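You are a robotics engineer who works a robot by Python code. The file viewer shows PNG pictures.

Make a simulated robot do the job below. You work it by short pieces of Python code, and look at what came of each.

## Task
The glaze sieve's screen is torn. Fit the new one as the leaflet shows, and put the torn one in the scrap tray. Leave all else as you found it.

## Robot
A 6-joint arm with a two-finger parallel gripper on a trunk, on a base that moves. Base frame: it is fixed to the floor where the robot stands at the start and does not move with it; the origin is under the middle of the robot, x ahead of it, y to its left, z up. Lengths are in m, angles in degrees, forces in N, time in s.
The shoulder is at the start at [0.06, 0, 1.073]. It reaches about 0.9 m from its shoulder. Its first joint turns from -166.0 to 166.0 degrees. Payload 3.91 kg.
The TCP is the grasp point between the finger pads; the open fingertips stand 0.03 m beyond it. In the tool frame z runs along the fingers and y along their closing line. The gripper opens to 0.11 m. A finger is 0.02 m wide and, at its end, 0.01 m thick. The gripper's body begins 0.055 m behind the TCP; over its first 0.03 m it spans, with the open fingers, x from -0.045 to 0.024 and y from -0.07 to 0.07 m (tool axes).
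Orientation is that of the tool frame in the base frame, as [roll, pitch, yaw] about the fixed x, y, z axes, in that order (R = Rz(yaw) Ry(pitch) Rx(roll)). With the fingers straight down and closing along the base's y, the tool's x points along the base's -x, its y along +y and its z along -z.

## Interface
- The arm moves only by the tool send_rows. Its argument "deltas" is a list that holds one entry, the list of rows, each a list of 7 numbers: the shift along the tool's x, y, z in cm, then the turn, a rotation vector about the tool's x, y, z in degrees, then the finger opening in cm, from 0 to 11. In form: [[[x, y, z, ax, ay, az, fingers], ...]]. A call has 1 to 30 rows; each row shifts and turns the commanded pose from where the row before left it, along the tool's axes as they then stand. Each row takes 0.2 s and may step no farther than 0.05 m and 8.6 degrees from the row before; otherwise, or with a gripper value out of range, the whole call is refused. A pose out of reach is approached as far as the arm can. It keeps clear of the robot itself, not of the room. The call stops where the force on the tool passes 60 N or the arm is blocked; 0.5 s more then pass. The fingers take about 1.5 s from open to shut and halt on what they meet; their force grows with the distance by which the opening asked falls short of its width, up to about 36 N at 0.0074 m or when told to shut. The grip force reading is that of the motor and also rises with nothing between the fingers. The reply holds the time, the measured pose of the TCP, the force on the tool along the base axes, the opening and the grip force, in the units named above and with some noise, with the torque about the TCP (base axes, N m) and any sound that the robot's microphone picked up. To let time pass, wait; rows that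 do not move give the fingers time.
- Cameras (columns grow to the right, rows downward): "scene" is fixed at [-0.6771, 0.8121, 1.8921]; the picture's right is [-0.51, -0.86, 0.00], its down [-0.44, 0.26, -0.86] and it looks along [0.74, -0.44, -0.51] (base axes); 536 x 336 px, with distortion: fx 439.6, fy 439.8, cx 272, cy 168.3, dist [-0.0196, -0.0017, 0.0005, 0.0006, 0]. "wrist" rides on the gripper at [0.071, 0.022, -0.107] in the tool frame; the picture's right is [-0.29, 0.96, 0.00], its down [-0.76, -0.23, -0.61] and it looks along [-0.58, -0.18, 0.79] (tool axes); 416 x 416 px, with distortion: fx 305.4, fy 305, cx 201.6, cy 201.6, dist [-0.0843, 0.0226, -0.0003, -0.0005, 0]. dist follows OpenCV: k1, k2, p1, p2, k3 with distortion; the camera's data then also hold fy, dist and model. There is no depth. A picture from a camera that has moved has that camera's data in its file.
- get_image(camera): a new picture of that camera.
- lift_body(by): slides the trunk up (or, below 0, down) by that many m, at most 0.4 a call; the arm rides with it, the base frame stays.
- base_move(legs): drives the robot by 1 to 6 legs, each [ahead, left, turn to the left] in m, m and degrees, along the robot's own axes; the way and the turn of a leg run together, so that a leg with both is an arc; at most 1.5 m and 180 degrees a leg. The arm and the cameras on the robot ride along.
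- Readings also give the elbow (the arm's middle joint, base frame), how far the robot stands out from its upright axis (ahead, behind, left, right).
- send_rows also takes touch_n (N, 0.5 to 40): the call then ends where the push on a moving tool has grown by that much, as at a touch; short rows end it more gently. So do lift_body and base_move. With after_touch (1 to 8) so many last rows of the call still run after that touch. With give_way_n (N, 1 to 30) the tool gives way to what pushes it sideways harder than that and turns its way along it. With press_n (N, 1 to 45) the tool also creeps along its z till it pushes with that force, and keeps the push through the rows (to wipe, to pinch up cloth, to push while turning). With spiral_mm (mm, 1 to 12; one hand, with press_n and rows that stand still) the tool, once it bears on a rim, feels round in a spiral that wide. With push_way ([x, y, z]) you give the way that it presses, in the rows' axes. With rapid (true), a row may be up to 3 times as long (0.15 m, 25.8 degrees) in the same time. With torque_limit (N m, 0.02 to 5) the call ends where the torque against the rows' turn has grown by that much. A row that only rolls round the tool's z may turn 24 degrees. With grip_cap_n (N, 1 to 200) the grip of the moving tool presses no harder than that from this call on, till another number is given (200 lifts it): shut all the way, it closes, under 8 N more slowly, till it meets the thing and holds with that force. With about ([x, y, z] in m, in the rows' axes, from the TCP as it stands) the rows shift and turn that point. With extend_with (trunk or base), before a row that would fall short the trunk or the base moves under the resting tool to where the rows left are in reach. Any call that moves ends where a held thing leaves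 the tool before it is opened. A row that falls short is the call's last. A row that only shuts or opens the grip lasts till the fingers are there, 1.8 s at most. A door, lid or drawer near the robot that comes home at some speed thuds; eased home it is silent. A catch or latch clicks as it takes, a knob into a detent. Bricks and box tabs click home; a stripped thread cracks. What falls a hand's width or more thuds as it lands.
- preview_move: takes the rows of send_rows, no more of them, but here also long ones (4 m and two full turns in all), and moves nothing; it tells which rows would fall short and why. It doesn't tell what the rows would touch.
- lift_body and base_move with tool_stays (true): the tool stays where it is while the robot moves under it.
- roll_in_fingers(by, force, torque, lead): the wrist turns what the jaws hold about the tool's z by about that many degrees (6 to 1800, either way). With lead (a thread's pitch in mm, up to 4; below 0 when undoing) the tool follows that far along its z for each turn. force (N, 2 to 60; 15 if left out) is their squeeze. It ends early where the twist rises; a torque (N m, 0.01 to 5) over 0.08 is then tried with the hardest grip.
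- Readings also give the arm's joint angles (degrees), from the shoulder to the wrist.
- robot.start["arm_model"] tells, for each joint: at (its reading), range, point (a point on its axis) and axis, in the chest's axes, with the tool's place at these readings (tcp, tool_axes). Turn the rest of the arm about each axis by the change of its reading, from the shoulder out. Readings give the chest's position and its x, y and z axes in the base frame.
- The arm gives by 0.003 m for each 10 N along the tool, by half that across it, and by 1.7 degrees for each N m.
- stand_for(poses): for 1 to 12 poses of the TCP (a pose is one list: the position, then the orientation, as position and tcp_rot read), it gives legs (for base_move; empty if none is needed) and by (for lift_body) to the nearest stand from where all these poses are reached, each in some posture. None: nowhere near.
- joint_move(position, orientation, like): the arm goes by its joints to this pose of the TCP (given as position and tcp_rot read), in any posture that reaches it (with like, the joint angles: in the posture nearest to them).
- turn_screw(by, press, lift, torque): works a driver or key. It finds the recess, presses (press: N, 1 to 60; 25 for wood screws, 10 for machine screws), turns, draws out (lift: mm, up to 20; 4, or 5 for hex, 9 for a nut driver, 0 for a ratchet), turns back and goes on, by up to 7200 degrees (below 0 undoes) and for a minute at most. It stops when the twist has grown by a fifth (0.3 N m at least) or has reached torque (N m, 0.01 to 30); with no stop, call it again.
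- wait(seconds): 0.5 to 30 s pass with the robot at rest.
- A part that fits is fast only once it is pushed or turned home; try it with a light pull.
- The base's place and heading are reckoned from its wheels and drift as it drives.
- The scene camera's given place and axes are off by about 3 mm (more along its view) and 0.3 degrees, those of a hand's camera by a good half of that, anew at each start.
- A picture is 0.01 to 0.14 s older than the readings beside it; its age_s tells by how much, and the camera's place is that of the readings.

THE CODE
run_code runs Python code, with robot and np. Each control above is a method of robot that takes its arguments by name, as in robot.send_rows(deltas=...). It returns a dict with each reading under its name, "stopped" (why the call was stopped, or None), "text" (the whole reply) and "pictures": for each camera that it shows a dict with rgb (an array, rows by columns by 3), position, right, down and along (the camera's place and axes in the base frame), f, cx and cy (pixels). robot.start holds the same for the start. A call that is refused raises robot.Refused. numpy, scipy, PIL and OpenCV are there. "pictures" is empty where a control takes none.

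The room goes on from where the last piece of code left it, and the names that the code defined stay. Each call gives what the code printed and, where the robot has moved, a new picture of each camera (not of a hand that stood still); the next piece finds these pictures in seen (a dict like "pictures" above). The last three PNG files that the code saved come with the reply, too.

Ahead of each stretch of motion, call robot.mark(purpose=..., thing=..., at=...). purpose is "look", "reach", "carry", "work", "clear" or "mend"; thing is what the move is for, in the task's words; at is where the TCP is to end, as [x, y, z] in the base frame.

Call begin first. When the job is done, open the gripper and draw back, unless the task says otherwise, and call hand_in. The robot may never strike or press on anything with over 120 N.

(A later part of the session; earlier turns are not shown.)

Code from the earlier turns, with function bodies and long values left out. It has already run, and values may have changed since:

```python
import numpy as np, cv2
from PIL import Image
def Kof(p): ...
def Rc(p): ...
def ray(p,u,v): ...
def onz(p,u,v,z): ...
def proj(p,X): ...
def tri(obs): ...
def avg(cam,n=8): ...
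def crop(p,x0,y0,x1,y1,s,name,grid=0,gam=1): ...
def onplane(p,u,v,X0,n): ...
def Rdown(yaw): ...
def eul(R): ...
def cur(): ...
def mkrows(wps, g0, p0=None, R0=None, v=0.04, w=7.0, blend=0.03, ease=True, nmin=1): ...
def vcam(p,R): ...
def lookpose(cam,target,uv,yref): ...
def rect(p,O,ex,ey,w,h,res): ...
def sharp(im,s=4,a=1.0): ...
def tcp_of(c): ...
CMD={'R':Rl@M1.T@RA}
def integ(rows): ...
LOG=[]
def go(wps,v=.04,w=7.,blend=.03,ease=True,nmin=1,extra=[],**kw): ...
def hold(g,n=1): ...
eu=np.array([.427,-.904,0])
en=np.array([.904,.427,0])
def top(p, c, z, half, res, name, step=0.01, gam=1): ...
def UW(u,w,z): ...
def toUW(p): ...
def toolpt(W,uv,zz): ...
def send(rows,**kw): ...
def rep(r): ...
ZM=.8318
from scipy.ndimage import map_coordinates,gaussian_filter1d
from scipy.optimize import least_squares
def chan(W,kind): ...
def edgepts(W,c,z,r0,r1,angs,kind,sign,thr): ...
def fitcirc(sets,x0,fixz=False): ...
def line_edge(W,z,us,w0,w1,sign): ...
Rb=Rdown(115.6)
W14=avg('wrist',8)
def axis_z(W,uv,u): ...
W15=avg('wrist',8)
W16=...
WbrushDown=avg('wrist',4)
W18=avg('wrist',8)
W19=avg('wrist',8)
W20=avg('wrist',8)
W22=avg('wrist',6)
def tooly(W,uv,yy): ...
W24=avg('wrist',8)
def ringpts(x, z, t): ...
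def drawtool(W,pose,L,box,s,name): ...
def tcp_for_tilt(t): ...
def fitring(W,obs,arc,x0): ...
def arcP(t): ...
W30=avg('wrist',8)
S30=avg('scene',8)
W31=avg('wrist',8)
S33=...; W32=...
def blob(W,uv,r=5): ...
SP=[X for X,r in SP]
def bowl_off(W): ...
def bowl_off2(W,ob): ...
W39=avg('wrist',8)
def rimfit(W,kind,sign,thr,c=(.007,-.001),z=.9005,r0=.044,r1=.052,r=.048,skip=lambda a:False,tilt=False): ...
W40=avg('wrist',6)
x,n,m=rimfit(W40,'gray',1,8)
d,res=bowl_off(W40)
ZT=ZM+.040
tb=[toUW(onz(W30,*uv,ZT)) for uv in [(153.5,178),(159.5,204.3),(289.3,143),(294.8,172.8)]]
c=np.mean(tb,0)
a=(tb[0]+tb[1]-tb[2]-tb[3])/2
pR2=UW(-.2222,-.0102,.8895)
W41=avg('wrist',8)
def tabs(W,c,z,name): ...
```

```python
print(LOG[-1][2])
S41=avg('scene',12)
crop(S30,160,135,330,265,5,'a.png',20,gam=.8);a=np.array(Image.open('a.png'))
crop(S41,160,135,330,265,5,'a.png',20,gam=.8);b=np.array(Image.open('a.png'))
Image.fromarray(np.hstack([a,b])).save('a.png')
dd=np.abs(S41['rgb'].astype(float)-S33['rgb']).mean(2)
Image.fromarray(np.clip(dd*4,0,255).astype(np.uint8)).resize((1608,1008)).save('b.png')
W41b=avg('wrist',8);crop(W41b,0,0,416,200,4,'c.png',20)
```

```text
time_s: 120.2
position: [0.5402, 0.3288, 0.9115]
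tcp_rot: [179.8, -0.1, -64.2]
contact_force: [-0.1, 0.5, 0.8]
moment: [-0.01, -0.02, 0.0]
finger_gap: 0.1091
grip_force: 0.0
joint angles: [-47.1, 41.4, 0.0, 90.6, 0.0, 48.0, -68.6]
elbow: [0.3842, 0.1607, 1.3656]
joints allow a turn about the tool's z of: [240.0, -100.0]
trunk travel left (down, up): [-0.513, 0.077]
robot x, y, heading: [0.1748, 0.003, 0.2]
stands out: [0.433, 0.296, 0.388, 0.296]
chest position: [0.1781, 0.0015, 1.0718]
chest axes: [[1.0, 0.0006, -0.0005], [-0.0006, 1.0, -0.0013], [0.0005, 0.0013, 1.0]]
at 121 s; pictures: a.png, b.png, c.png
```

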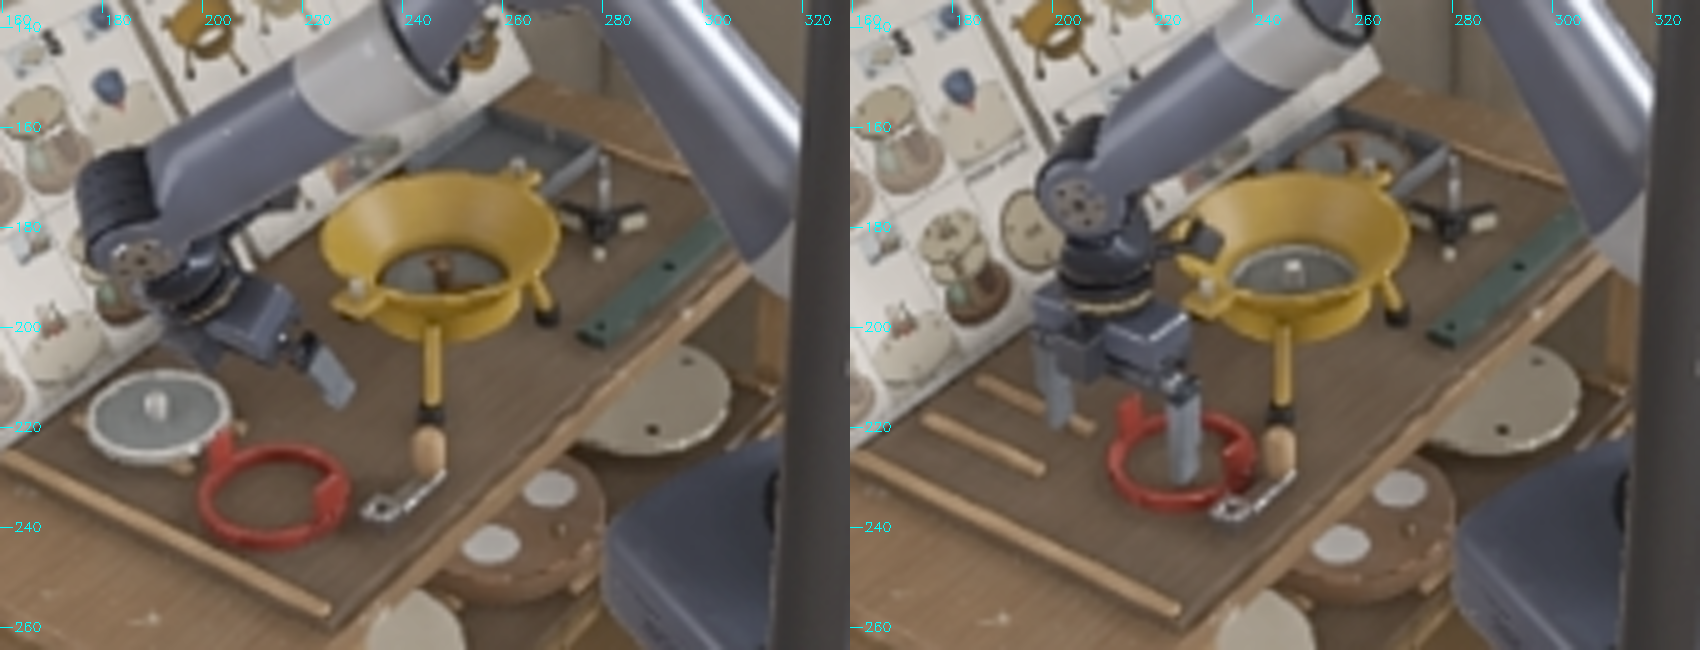

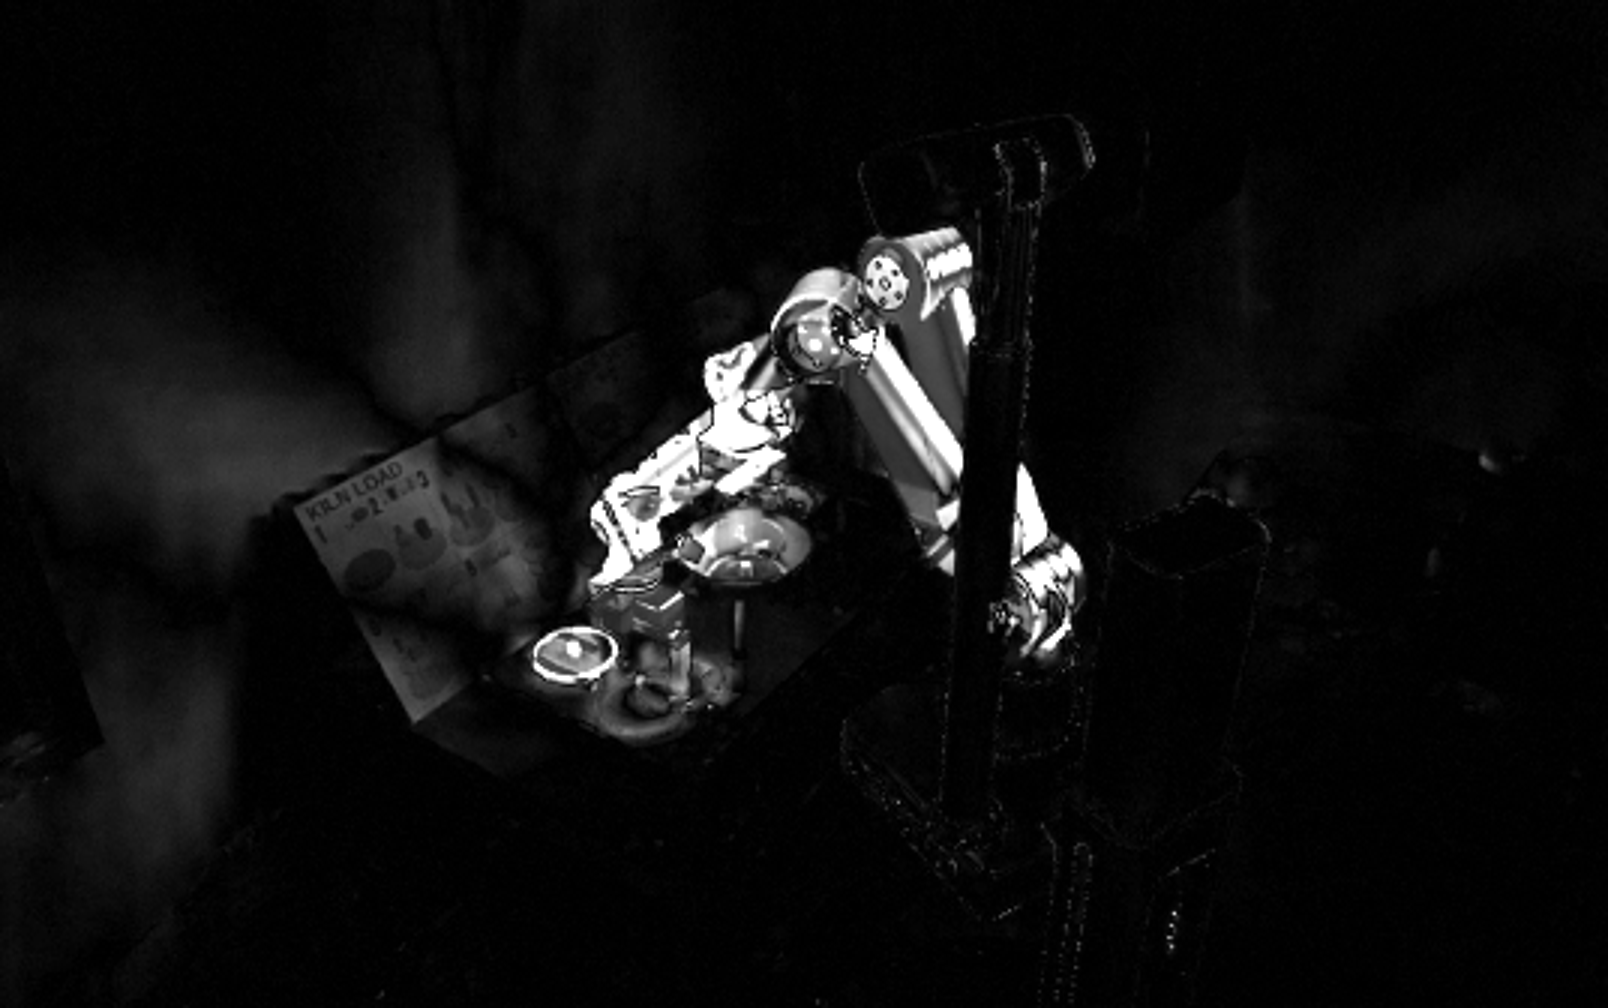

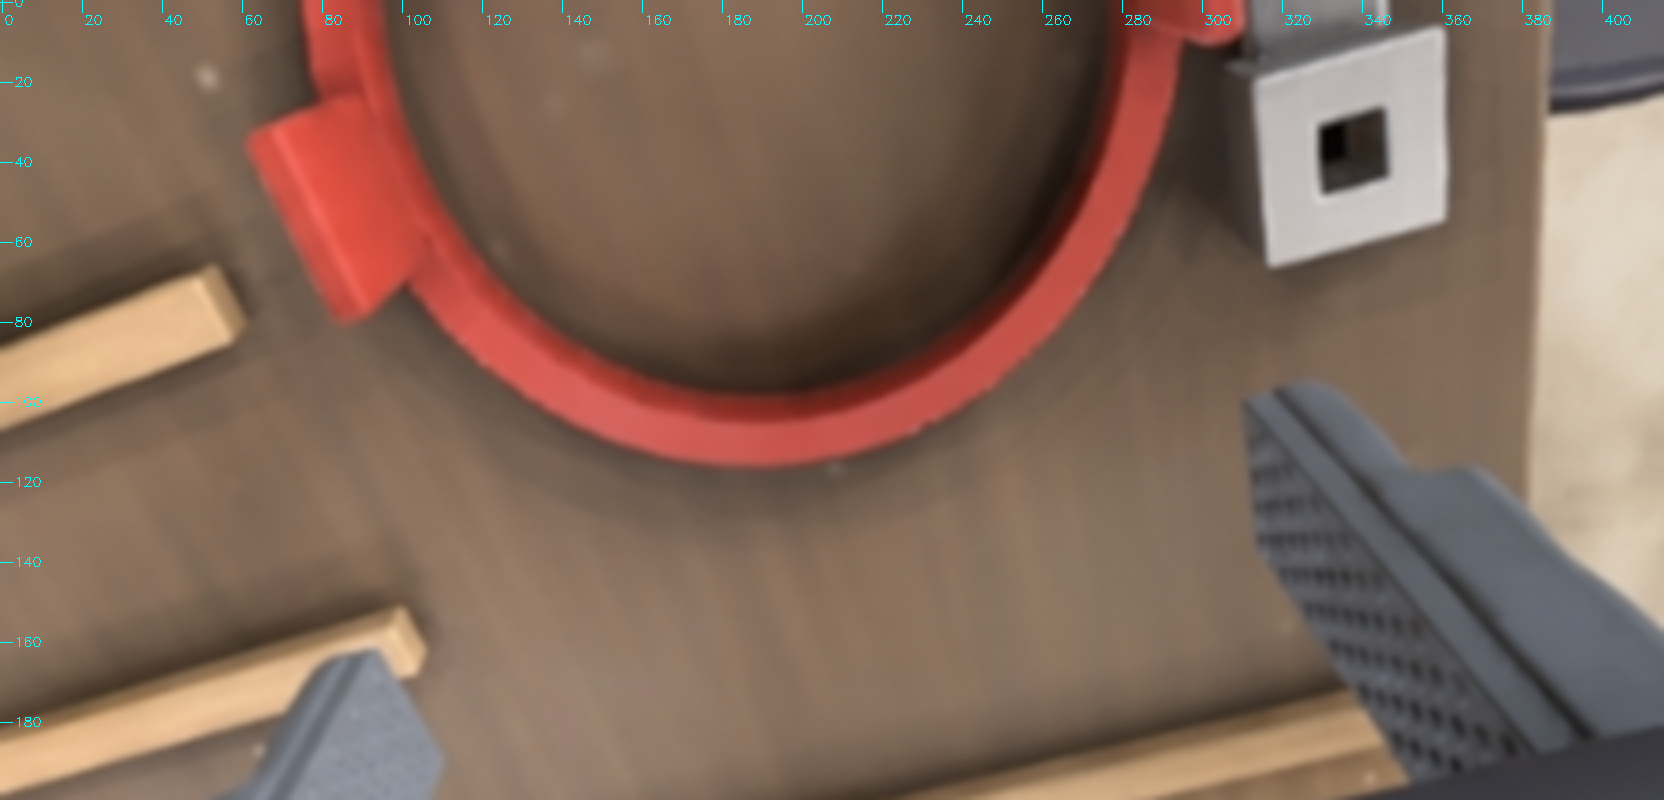

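```python
pR2=UW(-.2222+.0555,-.0102-.0087,.8895)
robot.mark(purpose='reach',thing='ring',at=pR2.tolist())
go([(pR2+[0,0,.023],Rb,11)],v=.018,extra=hold(11,1))
W42=avg('wrist',8);print(toUW(tcp_of(W42)[0]))
print(tabs(W42,(-.163,-.019),.8728,'a.png'))
crop(W42,0,0,416,270,3,'b.png',20)
```

```text
t 122.1 F [-0.6, -0.6, 0.2] M [-0.04, -0.02, 0.02] gap 0.1091 grip 0.0 stopped None
    UW [-0.1679 -0.0188  0.9141] cmd [-0.1667 -0.0189  0.9125] diff mm [-1.2  0.1  1.6] deg [-0.18  0.14  0.2 ]
[-0.1679 -0.0197  0.9136]
(np.float64(-0.163225), np.float64(-0.02035), np.float64(0.10690000000000001), np.float64(0.47746482927569583))
at 122 s; pictures: scene, wrist, a.png, b.png
```

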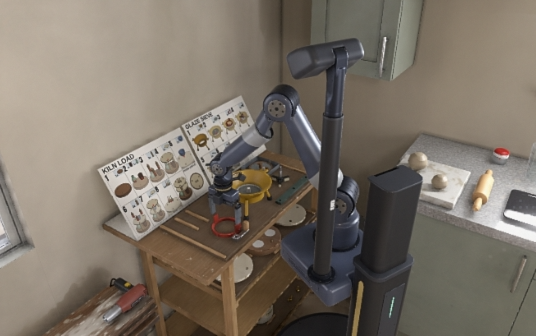

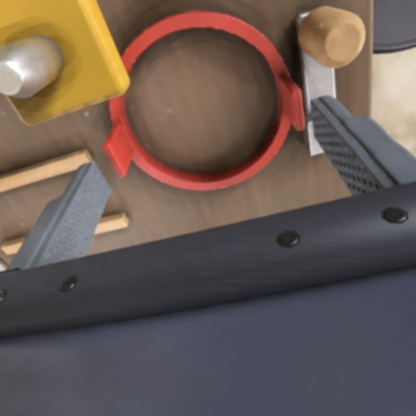

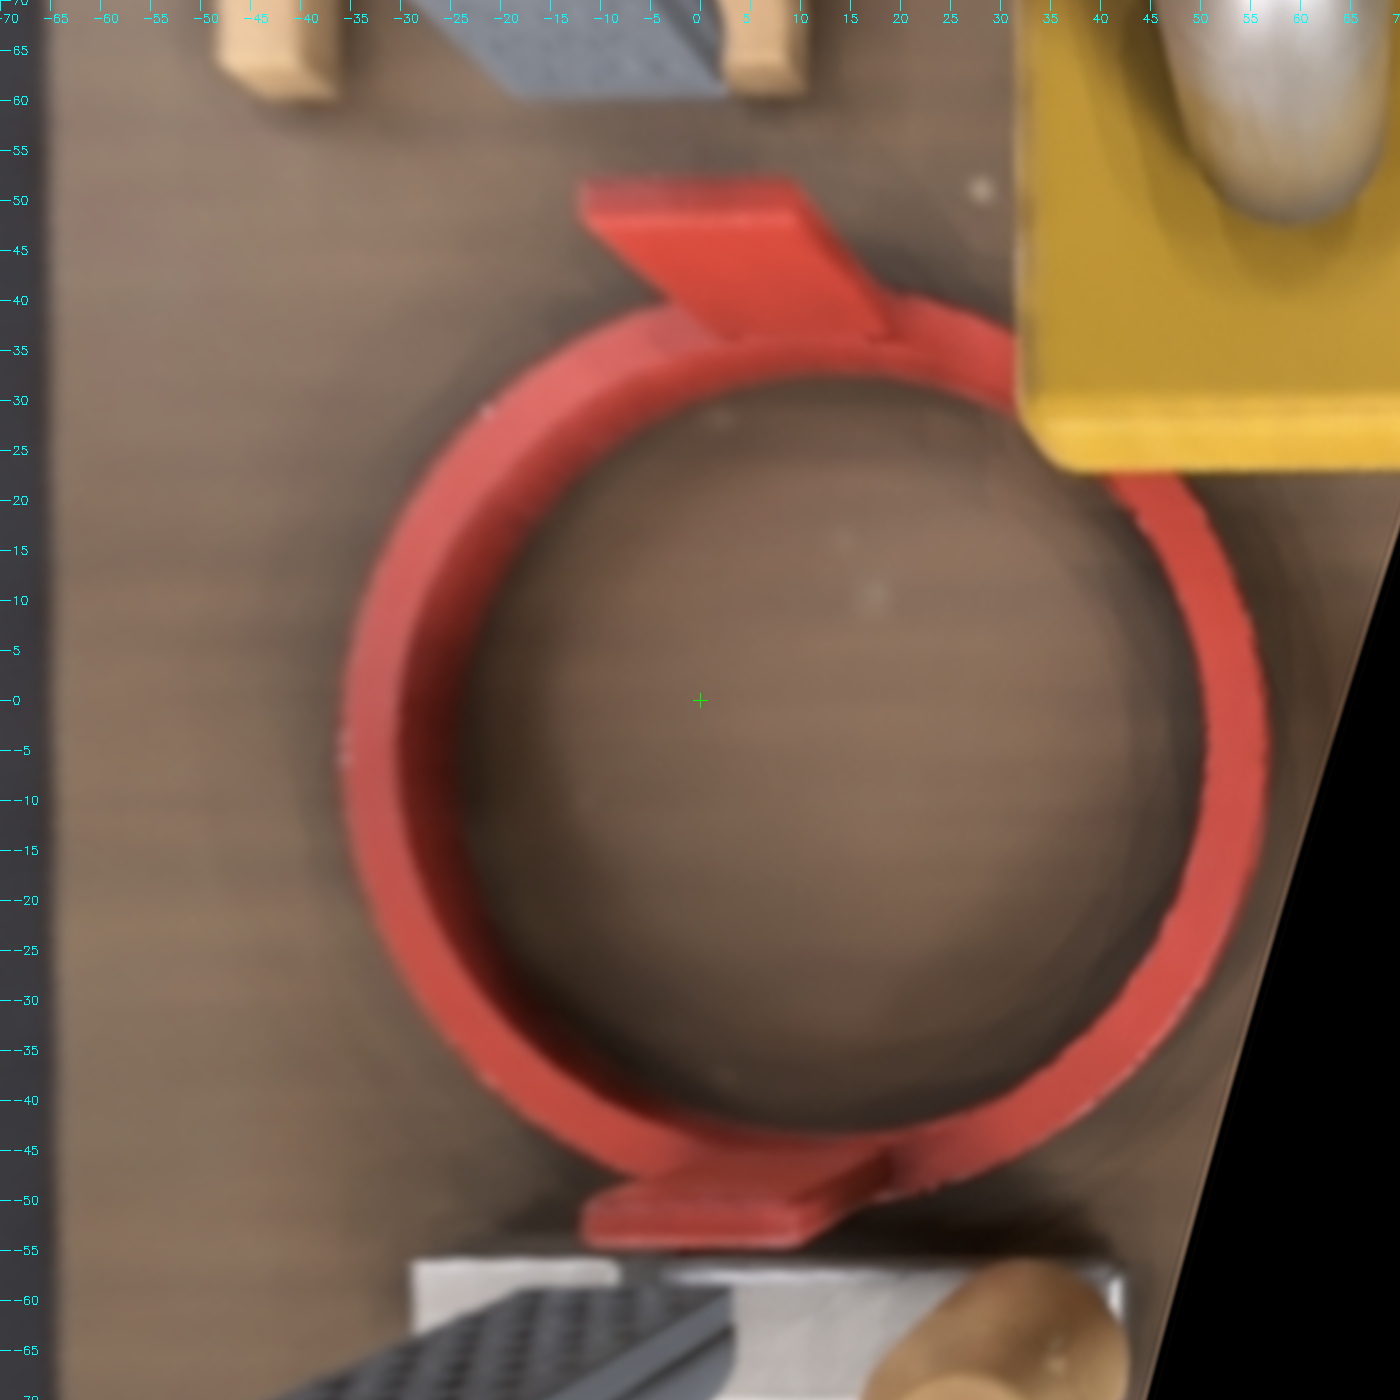

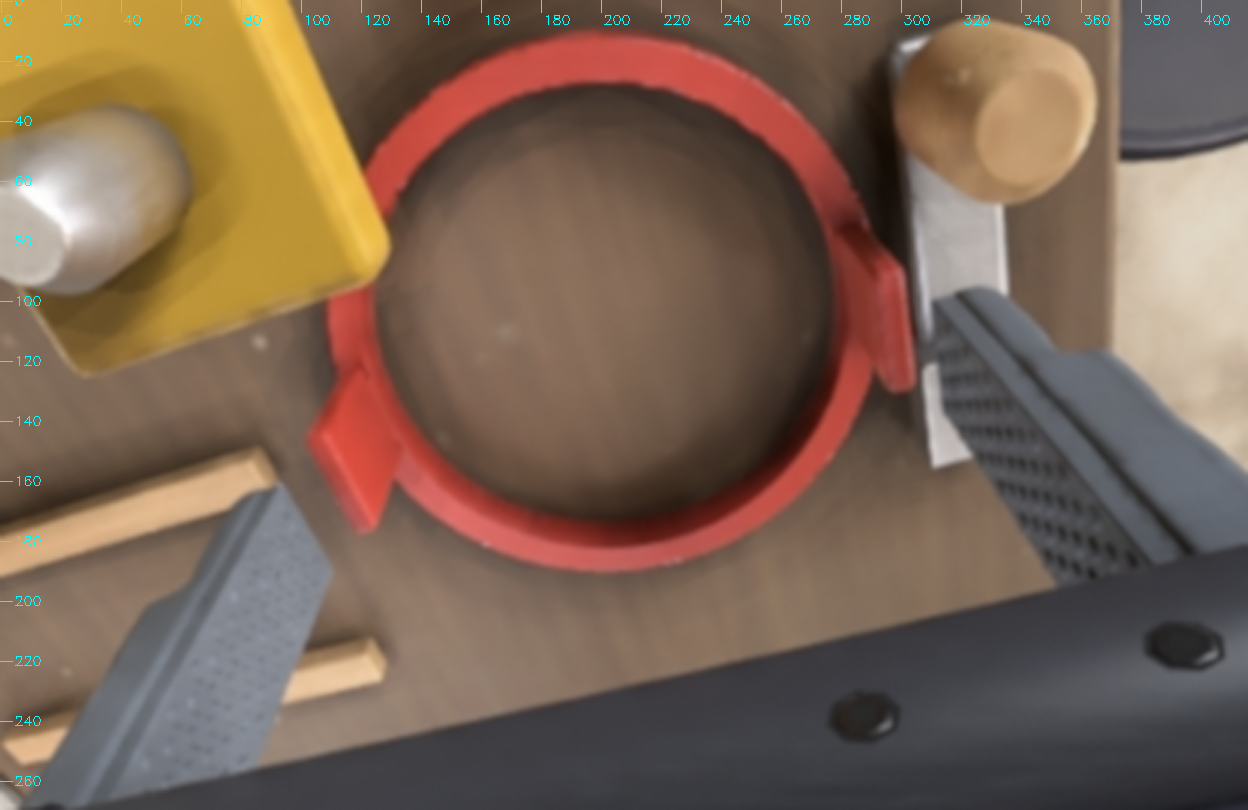

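```python
pR2=UW(-.1667,-.0195,.8885)
r=go([(pR2+[0,0,.018],Rb,11),(pR2,Rb,11)],v=.004,blend=.002,ease=False,touch_n=4,grip_cap_n=22)
if not r['stopped']:
    r=send(hold(0,1))
W43=avg('wrist',8);print(toUW(tcp_of(W43)[0]))
Image.fromarray(np.hstack([W20['rgb'][:250,60:340],W43['rgb'][:250,60:340]])).resize((1680,750),Image.BICUBIC).save('a.png')
def ring_in_tool(W):
    p=toUW(tcp_of(W)[0]);x,n,m=rimfit(W,'red',1,.12,c=(p[0]+.002,p[1]),z=p[2]-.0485,r0=.043,r1=.052,r=.048,skip=lambda a:abs(a)>72)
    q,Q=tcp_of(W);return Q.T@(UW(*x)-q),n,m
for W in (W19,W20,W22,W43): print(ring_in_tool(W))
```

```text
t 123.9 F [0.2, -0.4, 0.3] M [0.02, -0.02, -0.01] gap 0.1091 grip 0.1 stopped None
    UW [-0.1687 -0.0206  0.8884] cmd [-0.1667 -0.0195  0.8885] diff mm [-2.  -1.1 -0.1] deg [-0.18  0.14  0.2 ]
t 124.6 F [-0.3, -0.2, 2.5] M [0.07, 0.0, 0.03] gap 0.1058 grip 20.0 stopped None
    mean force: [-0.13, -0.32, 1.05]
    UW [-0.1683 -0.0194  0.8901] cmd [-0.1667 -0.0195  0.8885] diff mm [-1.6  0.1  1.6] deg [-0.22  0.23  0.2 ]
[-0.1681 -0.0198  0.8894]
(array([ 0.0022, -0.0004,  0.0531]), 48, 0.00031)
(array([ 0.0025, -0.0006,  0.0523]), 48, 0.00015)
(array([ 0.0021, -0.0004,  0.0513]), 48, 0.0002)
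(array([ 0.0034, -0.0004,  0.0521]), 48, 0.00017)
at 125 s; pictures: scene, wrist, a.png
```

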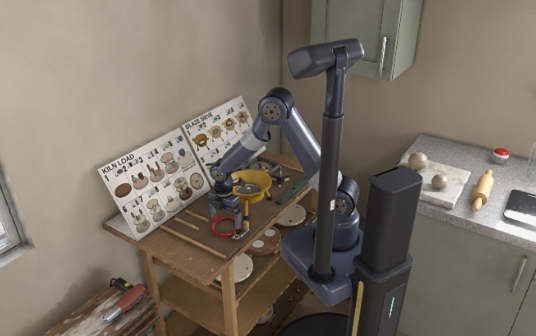

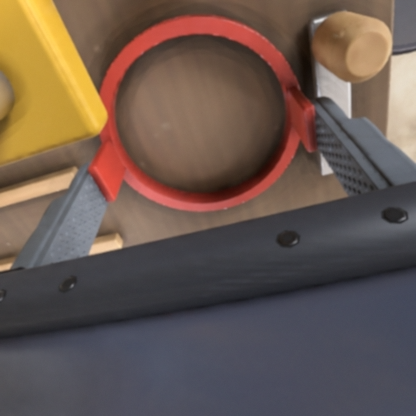

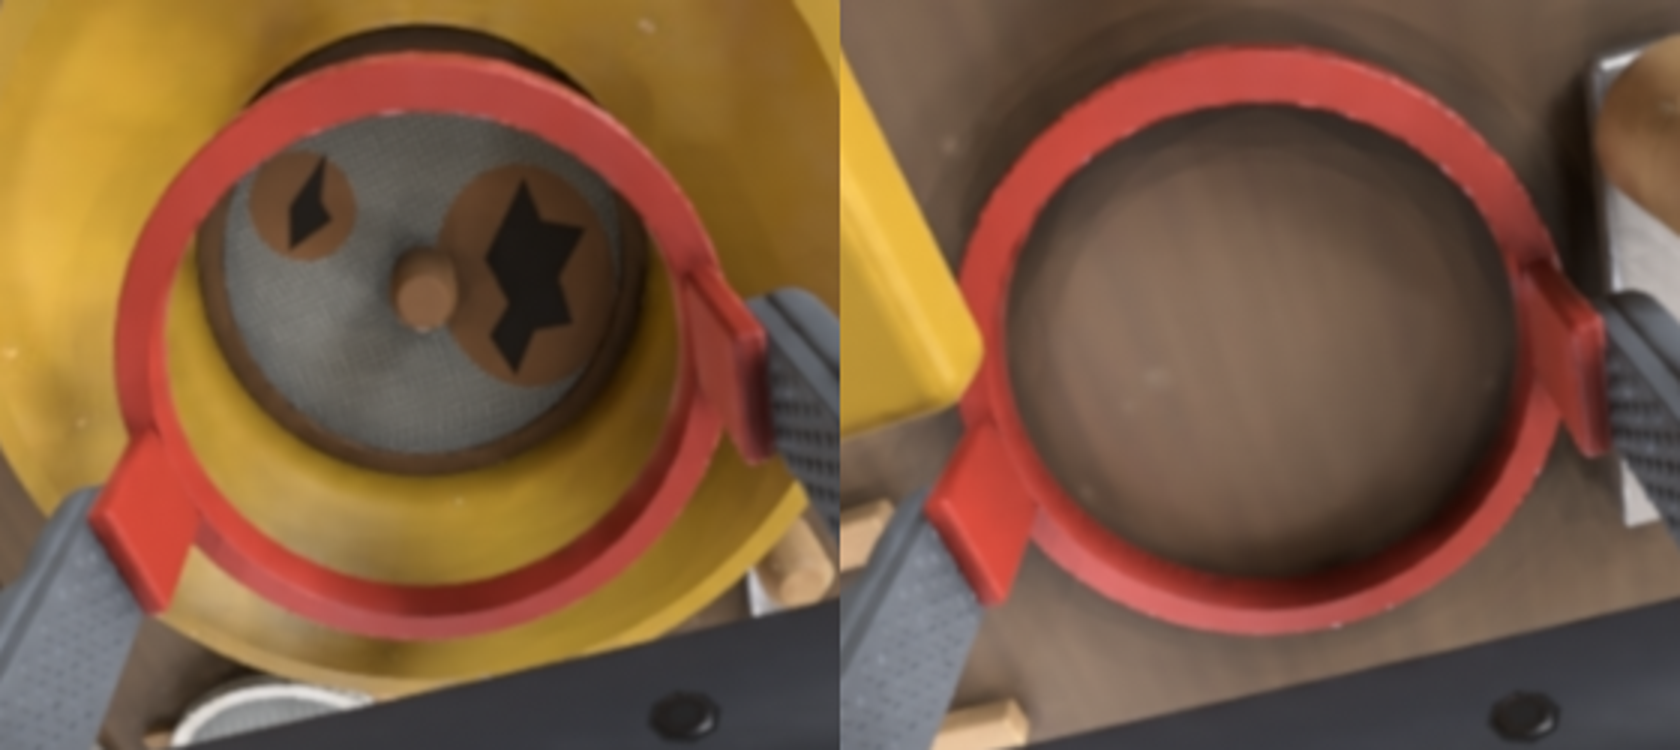

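```python
pRi2=UW(.0052,-.0002,.957)
robot.mark(purpose='carry',thing='ring',at=pRi2.tolist())
go([(UW(-.170,-.0185,.905),Rb,0),(UW(-.198,-.014,.945),Rb,0),(UW(-.198,-.014,1.068),Rb,0),(UW(.0052,-.0002,1.068),Rb,0),(pRi2+[0,0,.028],Rb,0)],v=.027,blend=.035,extra=hold(0,2))
W44=avg('wrist',8);print(toUW(tcp_of(W44)[0]))
d,res=bowl_off(W44);print('rel',toUW(tcp_of(W44)[0])-d,res,ring_in_tool(W44))
crop(W44,0,0,416,270,3,'a.png',20)
```

```text
t 128.9 F [0.0, -0.1, -0.7] M [0.01, -0.02, 0.01] gap 0.1058 grip 20.2 stopped None
    mean force: [-0.27, -0.09, -0.52]
    UW [0.0039 0.0009 0.9855] cmd [ 0.0052 -0.0002  0.985 ] diff mm [-1.3  1.1  0.5] deg [-0.31  0.18  0.2 ]
[ 0.0042 -0.0009  0.9858]
rel [ 0.0053 -0.001   0.98  ] 5.1306382647237285 (array([ 0.0039, -0.0004,  0.0501]), 48, 0.00017)
at 129 s; pictures: scene, wrist, a.png
```

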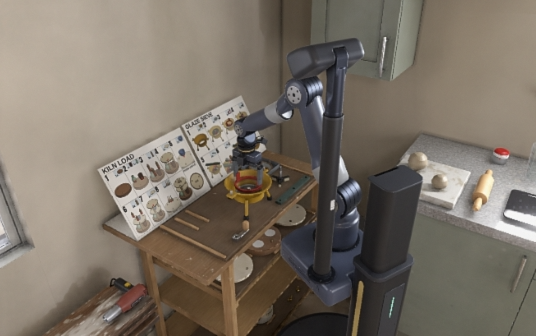

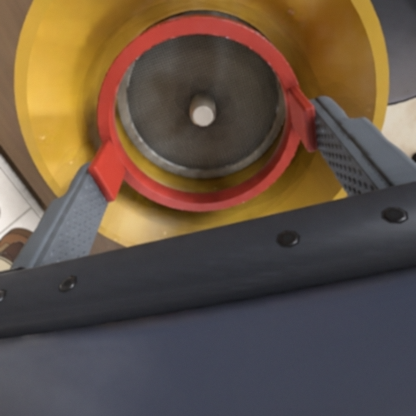

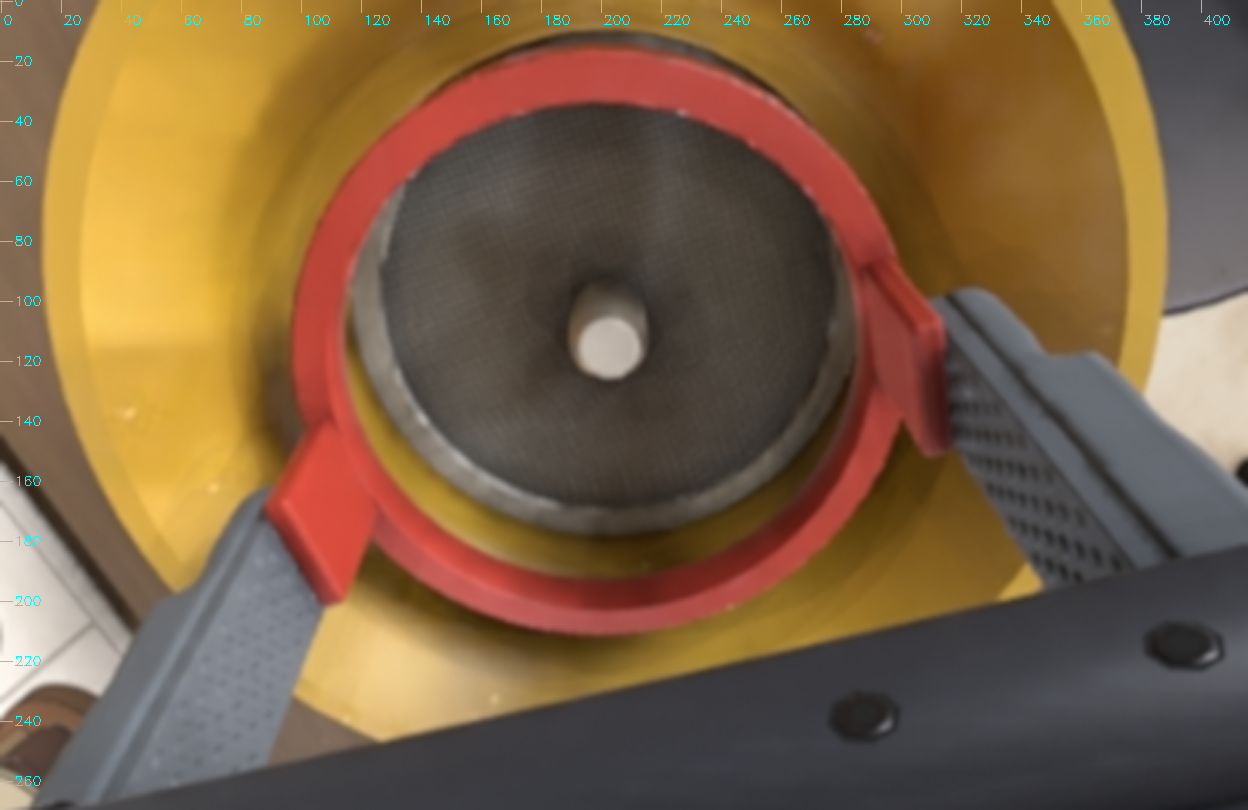

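```python
def rimc(W):
    angs=[a for a in range(0,360,2) if 20<a%180<160]
    P=edgepts(W,(.007,-.001),.947,.090,.101,angs,'yellow',-1,.15)
    rays=[ray(W,*uv) for uv in P];o=np.array([toUW(a) for a,b in rays]);d=np.array([[b@eu,b@en,b[2]] for a,b in rays])
    def f(x):
        q=o+d*((x[2]-o[:,2])/d[:,2])[:,None];return np.hypot(q[:,0]-x[0],q[:,1]-x[1])-.0955
    s=least_squares(f,[.007,-.001,.947],loss='cauchy',f_scale=.0002,x_scale=.001);return s.x,len(P)
def speck1(W,z=None):
    o=blob(W,proj(W,SP[1])[0]);return toUW(onz(W,*o,SP[1][2]))-toUW(SP[1])
for k,W in (('W14',W14),('W15',W15),('W18',W18),('W24',W24),('W44',W44)):
    x,n=rimc(W);print(k,x,n,'speck off',speck1(W),'bowl_off',bowl_off(W)[0],'tcp',toUW(tcp_of(W)[0]))
```

```text
W14 [ 0.007  -0.0008  0.9465] 85 speck off [-0.0001 -0.0002  0.    ] bowl_off [-0.0001 -0.0001  0.0003] tcp [ 0.0028 -0.0021  1.0121]
W15 [ 0.0078 -0.0006  0.9472] 73 speck off [ 0.0007 -0.0001  0.    ] bowl_off [0.0008 0.0001 0.0009] tcp [ 0.005  -0.0012  0.9907]
W18 [ 0.0082 -0.0004  0.9458] 33 speck off [-0.0001  0.0003  0.    ] bowl_off [-0.0001  0.0003 -0.0002] tcp [ 0.0034 -0.0016  0.9767]
W24 [ 0.007  -0.0008  0.9465] 80 speck off [-0.0002 -0.      0.    ] bowl_off [-0.0002 -0.      0.    ] tcp [ 0.0057 -0.0005  1.04  ]
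W44 [ 0.0071 -0.0012  0.9468] 49 speck off [-0.0001 -0.0008  0.    ] bowl_off [-0.0011  0.0001  0.0058] tcp [ 0.0042 -0.0009  0.9858]
at 129 s; pictures: none, as the robot has not moved
```

```python
pRi2=UW(.0048,-.0009,.957)
robot.mark(purpose='carry',thing='ring',at=pRi2.tolist())
r=go([(pRi2+[0,0,.02],Rb,0),(pRi2+[0,0,-.007],Rb,0)],v=.0025,blend=.003,ease=False,touch_n=12)
W45=avg('wrist',8)
d,res=bowl_off(W45);print('rel',toUW(tcp_of(W45)[0])-d,res,ring_in_tool(W45))
Image.fromarray(np.hstack([W19['rgb'][:250,60:340],W45['rgb'][:250,60:340]])).resize((1680,750),Image.BICUBIC).save('a.png')
```

```text
t 132.6 F [-0.4, 0.6, 2.2] M [0.0, -0.03, -0.03] gap 0.1058 grip 20.6 stopped stopped in row 15: the force on the tool changed by as much as was asked; the commanded pose now lies on the row's line, as far along as the tool got
    heard: snap
    UW [ 0.0026 -0.0016  0.9574] cmd [ 0.0048 -0.0009  0.9574] diff mm [-2.2 -0.7  0. ] deg [-0.22  0.23  0.2 ]
rel [ 0.0034 -0.0011  0.958 ] 0.17805788028410063 (array([ 0.0038, -0.0005,  0.0508]), 48, 0.00026)
at 133 s; pictures: scene, wrist, a.png
```

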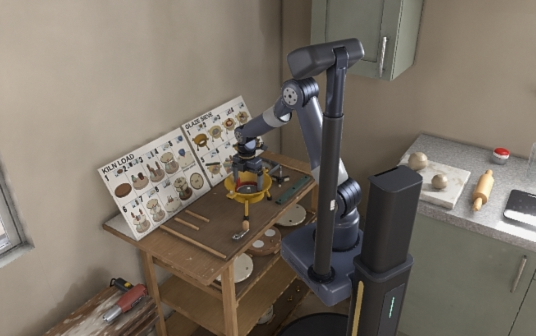

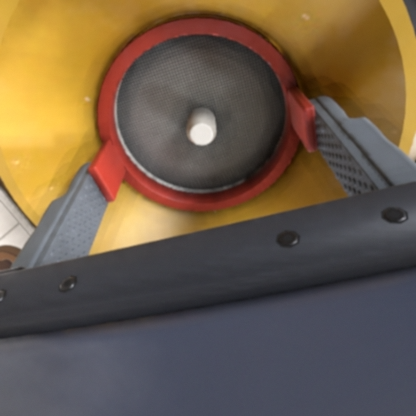

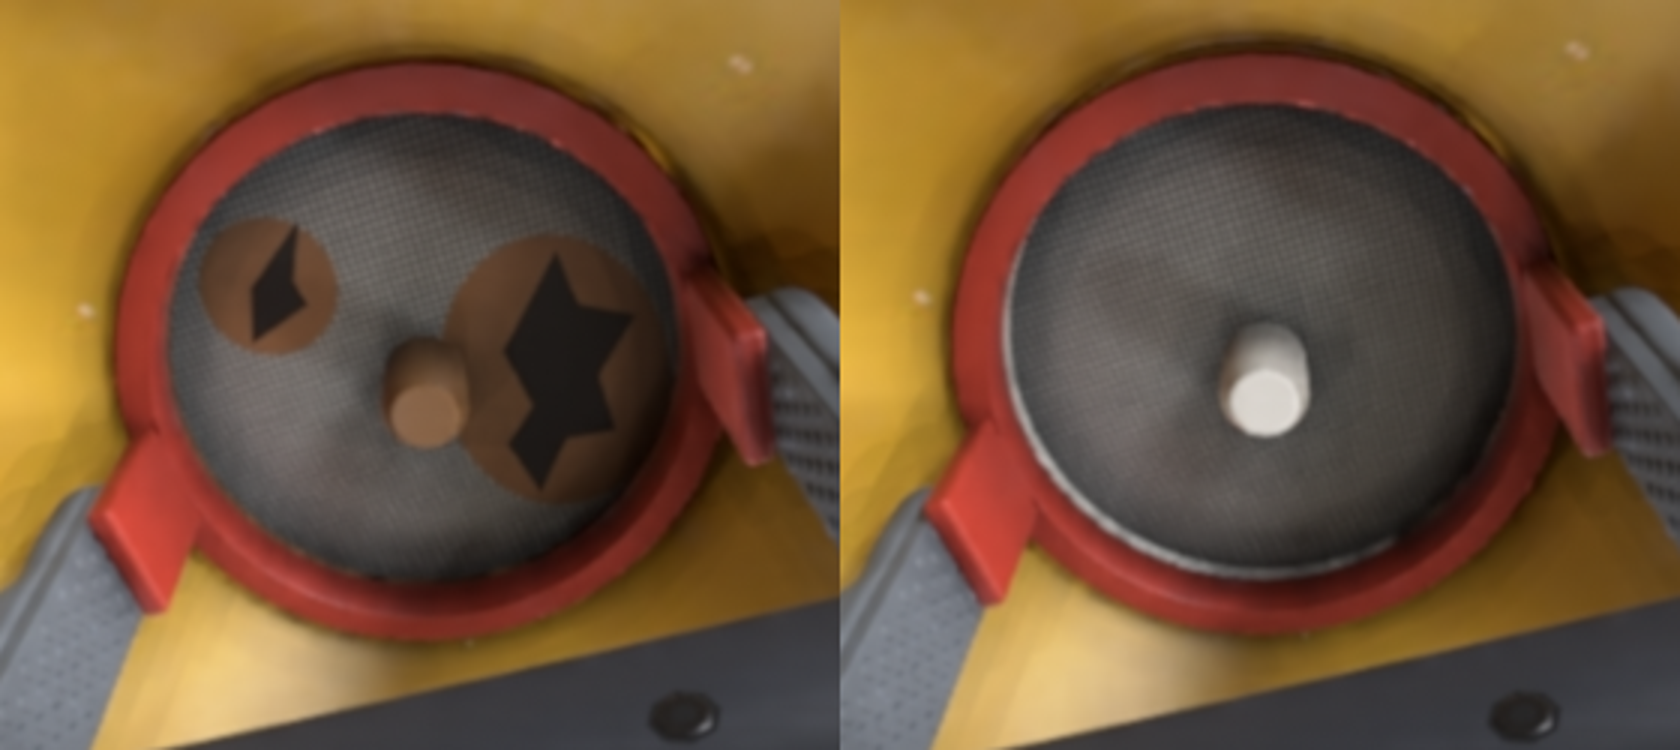

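```python
CMD['p'][2]=.9566
robot.mark(purpose='clear',thing='ring',at=UW(.0048,-.0009,1.02).tolist())
send(hold(11,1),grip_cap_n=200)
W46=avg('wrist',6)
pB2=UW(.2255,-.012,.9248)
robot.mark(purpose='reach',thing='brush',at=pB2.tolist())
go([(UW(.0048,-.0009,1.022),Rb,11),(UW(.04,-.003,1.025),Rb,11),(UW(.2255,-.012,1.02),Rb,3),(pB2+[0,0,.028],Rb,2.8)],v=.03,blend=.03,extra=hold(2.8,2))
W47=avg('wrist',8);S47=avg('scene',8);print(toUW(tcp_of(W47)[0]))
crop(W47,70,0,330,240,4,'a.png',10)
crop(S47,205,150,315,235,10,'b.png',10,gam=.8)
Image.fromarray(np.hstack([W45['rgb'][:250,60:340],W46['rgb'][:250,60:340]])).resize((1680,750),Image.BICUBIC).save('c.png')
```

```text
t 132.9 F [-0.1, 1.0, 0.0] M [-0.02, -0.04, -0.01] gap 0.1099 grip 0.1 stopped None
    mean force: [-0.17, 0.32, 1.2]
    UW [ 0.0029 -0.0011  0.9568] cmd [ 0.0048 -0.0009  0.9566] diff mm [-1.9 -0.2  0.2] deg [-0.22  0.23  0.2 ]
t 136.3 F [-0.4, 0.4, 0.4] M [-0.01, 0.01, 0.01] gap 0.0287 grip 0.0 stopped None
    mean force: [0.27, -0.16, -0.23]
    UW [ 0.2247 -0.0129  0.9523] cmd [ 0.2255 -0.012   0.9528] diff mm [-0.8 -0.9 -0.5] deg [ 0.09  0.27 -0.2 ]
[ 0.2253 -0.0138  0.9531]
at 136 s; pictures: scene, wrist, a.png, b.png, c.png
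```

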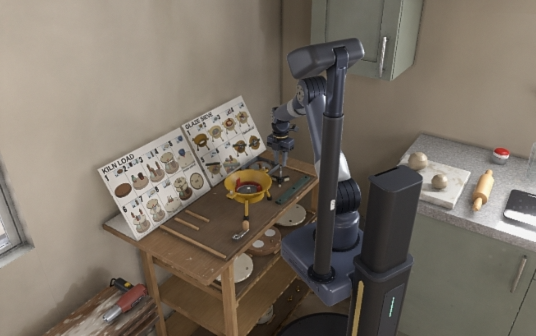

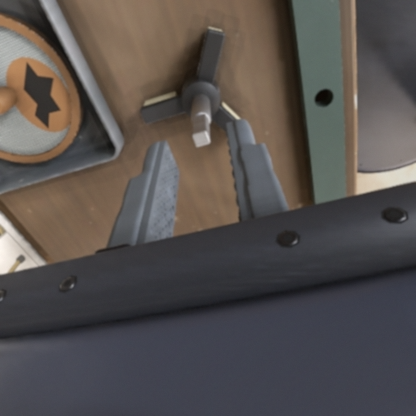

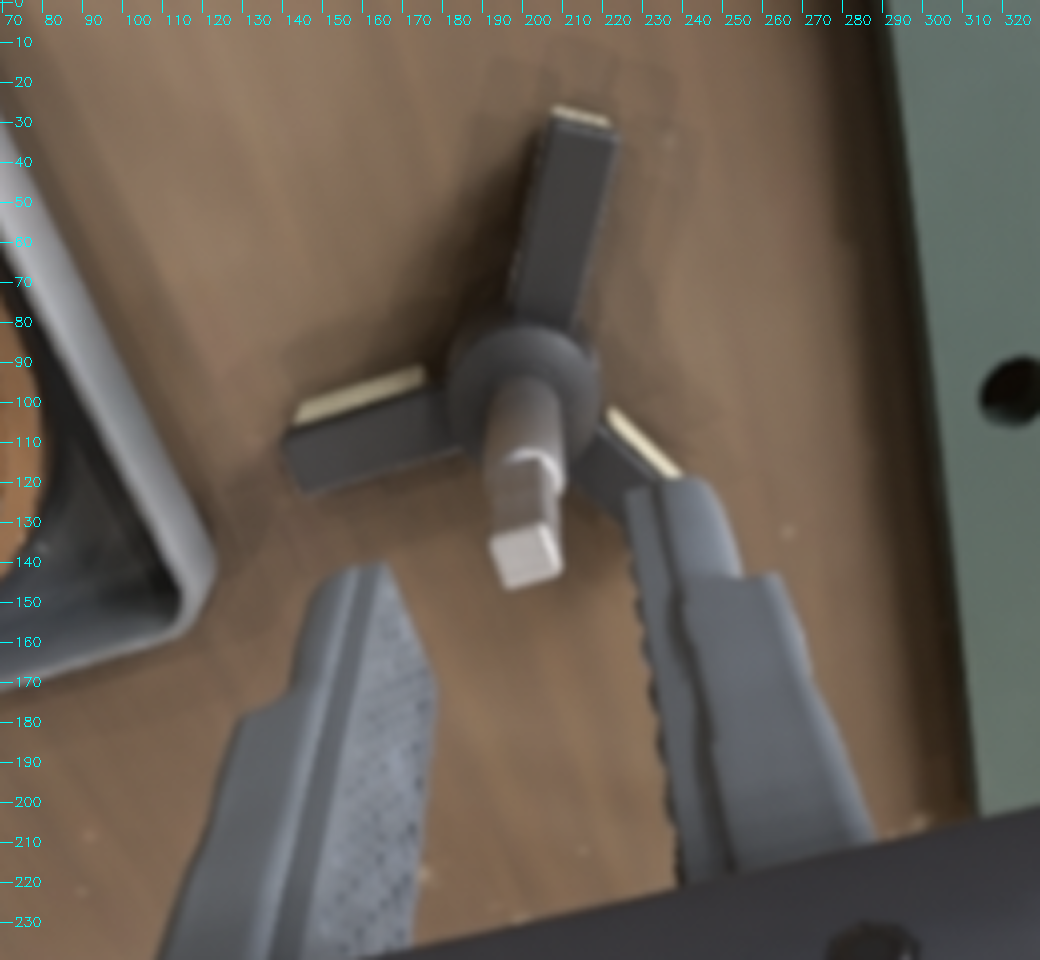

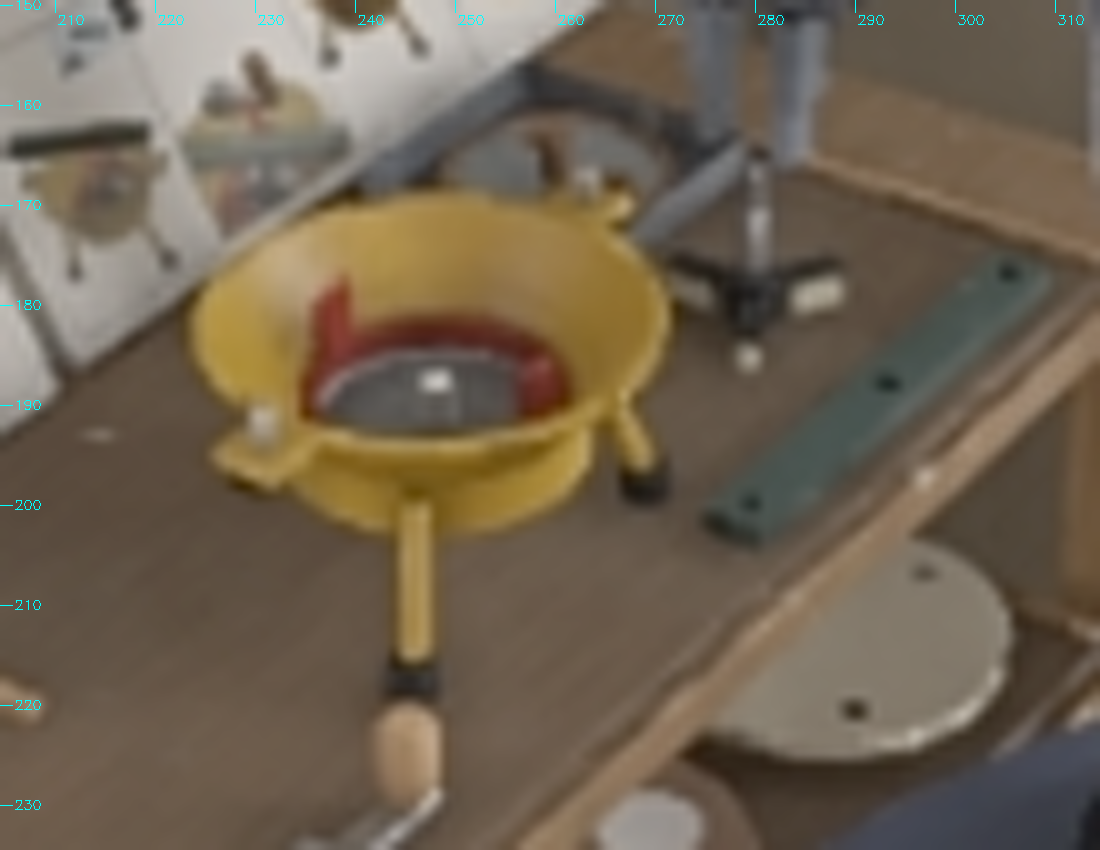

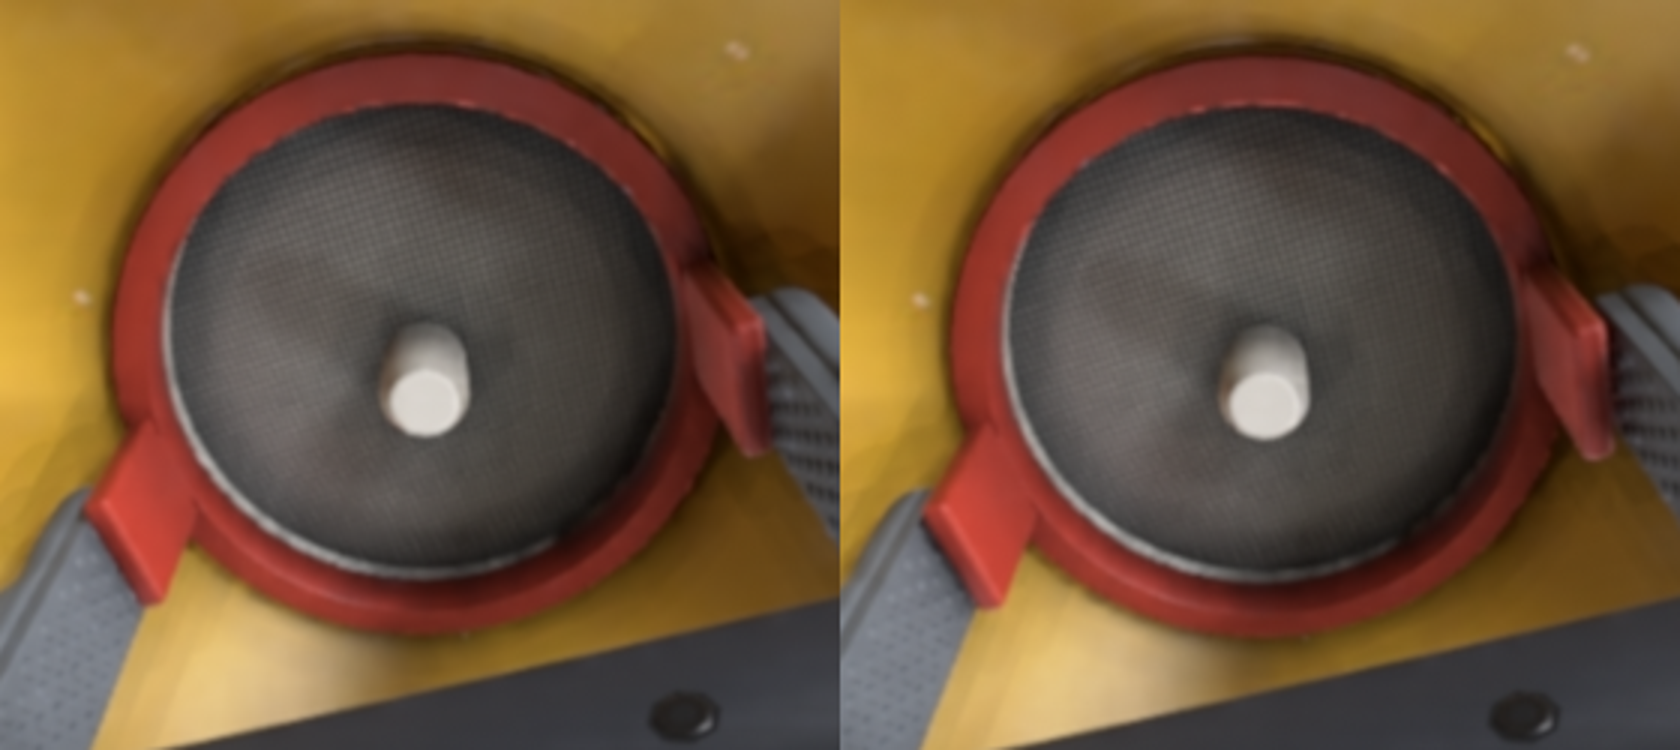

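```python
zt=.9125
a=toUW(onz(W47,200.9,138.5,zt))-toUW(tcp_of(W47)[0]);b=toUW(onz(WbrushDown,201,167,zt))-toUW(tcp_of(WbrushDown)[0]);print(a,b)
d=np.clip((a-b)[:2],-.003,.003)
pB2=UW(.2255+d[0],-.012+d[1],.9250)
go([(pB2,Rb,2.0)],v=.008,extra=hold(0,1),grip_cap_n=30)
W48=avg('wrist',8);print(toUW(tcp_of(W48)[0]))
Image.fromarray(np.hstack([W16['rgb'][:230,100:300],W48['rgb'][:230,100:300]])).resize((1600,920),Image.BICUBIC).save('a.png')
```

```text
[ 0.0027 -0.0002 -0.0406] [ 0.0028 -0.0002 -0.0114]
t 138.6 F [1.3, -0.2, 1.9] M [0.08, 0.01, 0.01] gap 0.0072 grip 28.7 stopped None
    UW [ 0.2245 -0.0128  0.9256] cmd [ 0.2255 -0.0121  0.925 ] diff mm [-1.  -0.7  0.6] deg [-0.18  0.14  0.2 ]
[ 0.2243 -0.0126  0.9257]
at 139 s; pictures: scene, wrist, a.png
```

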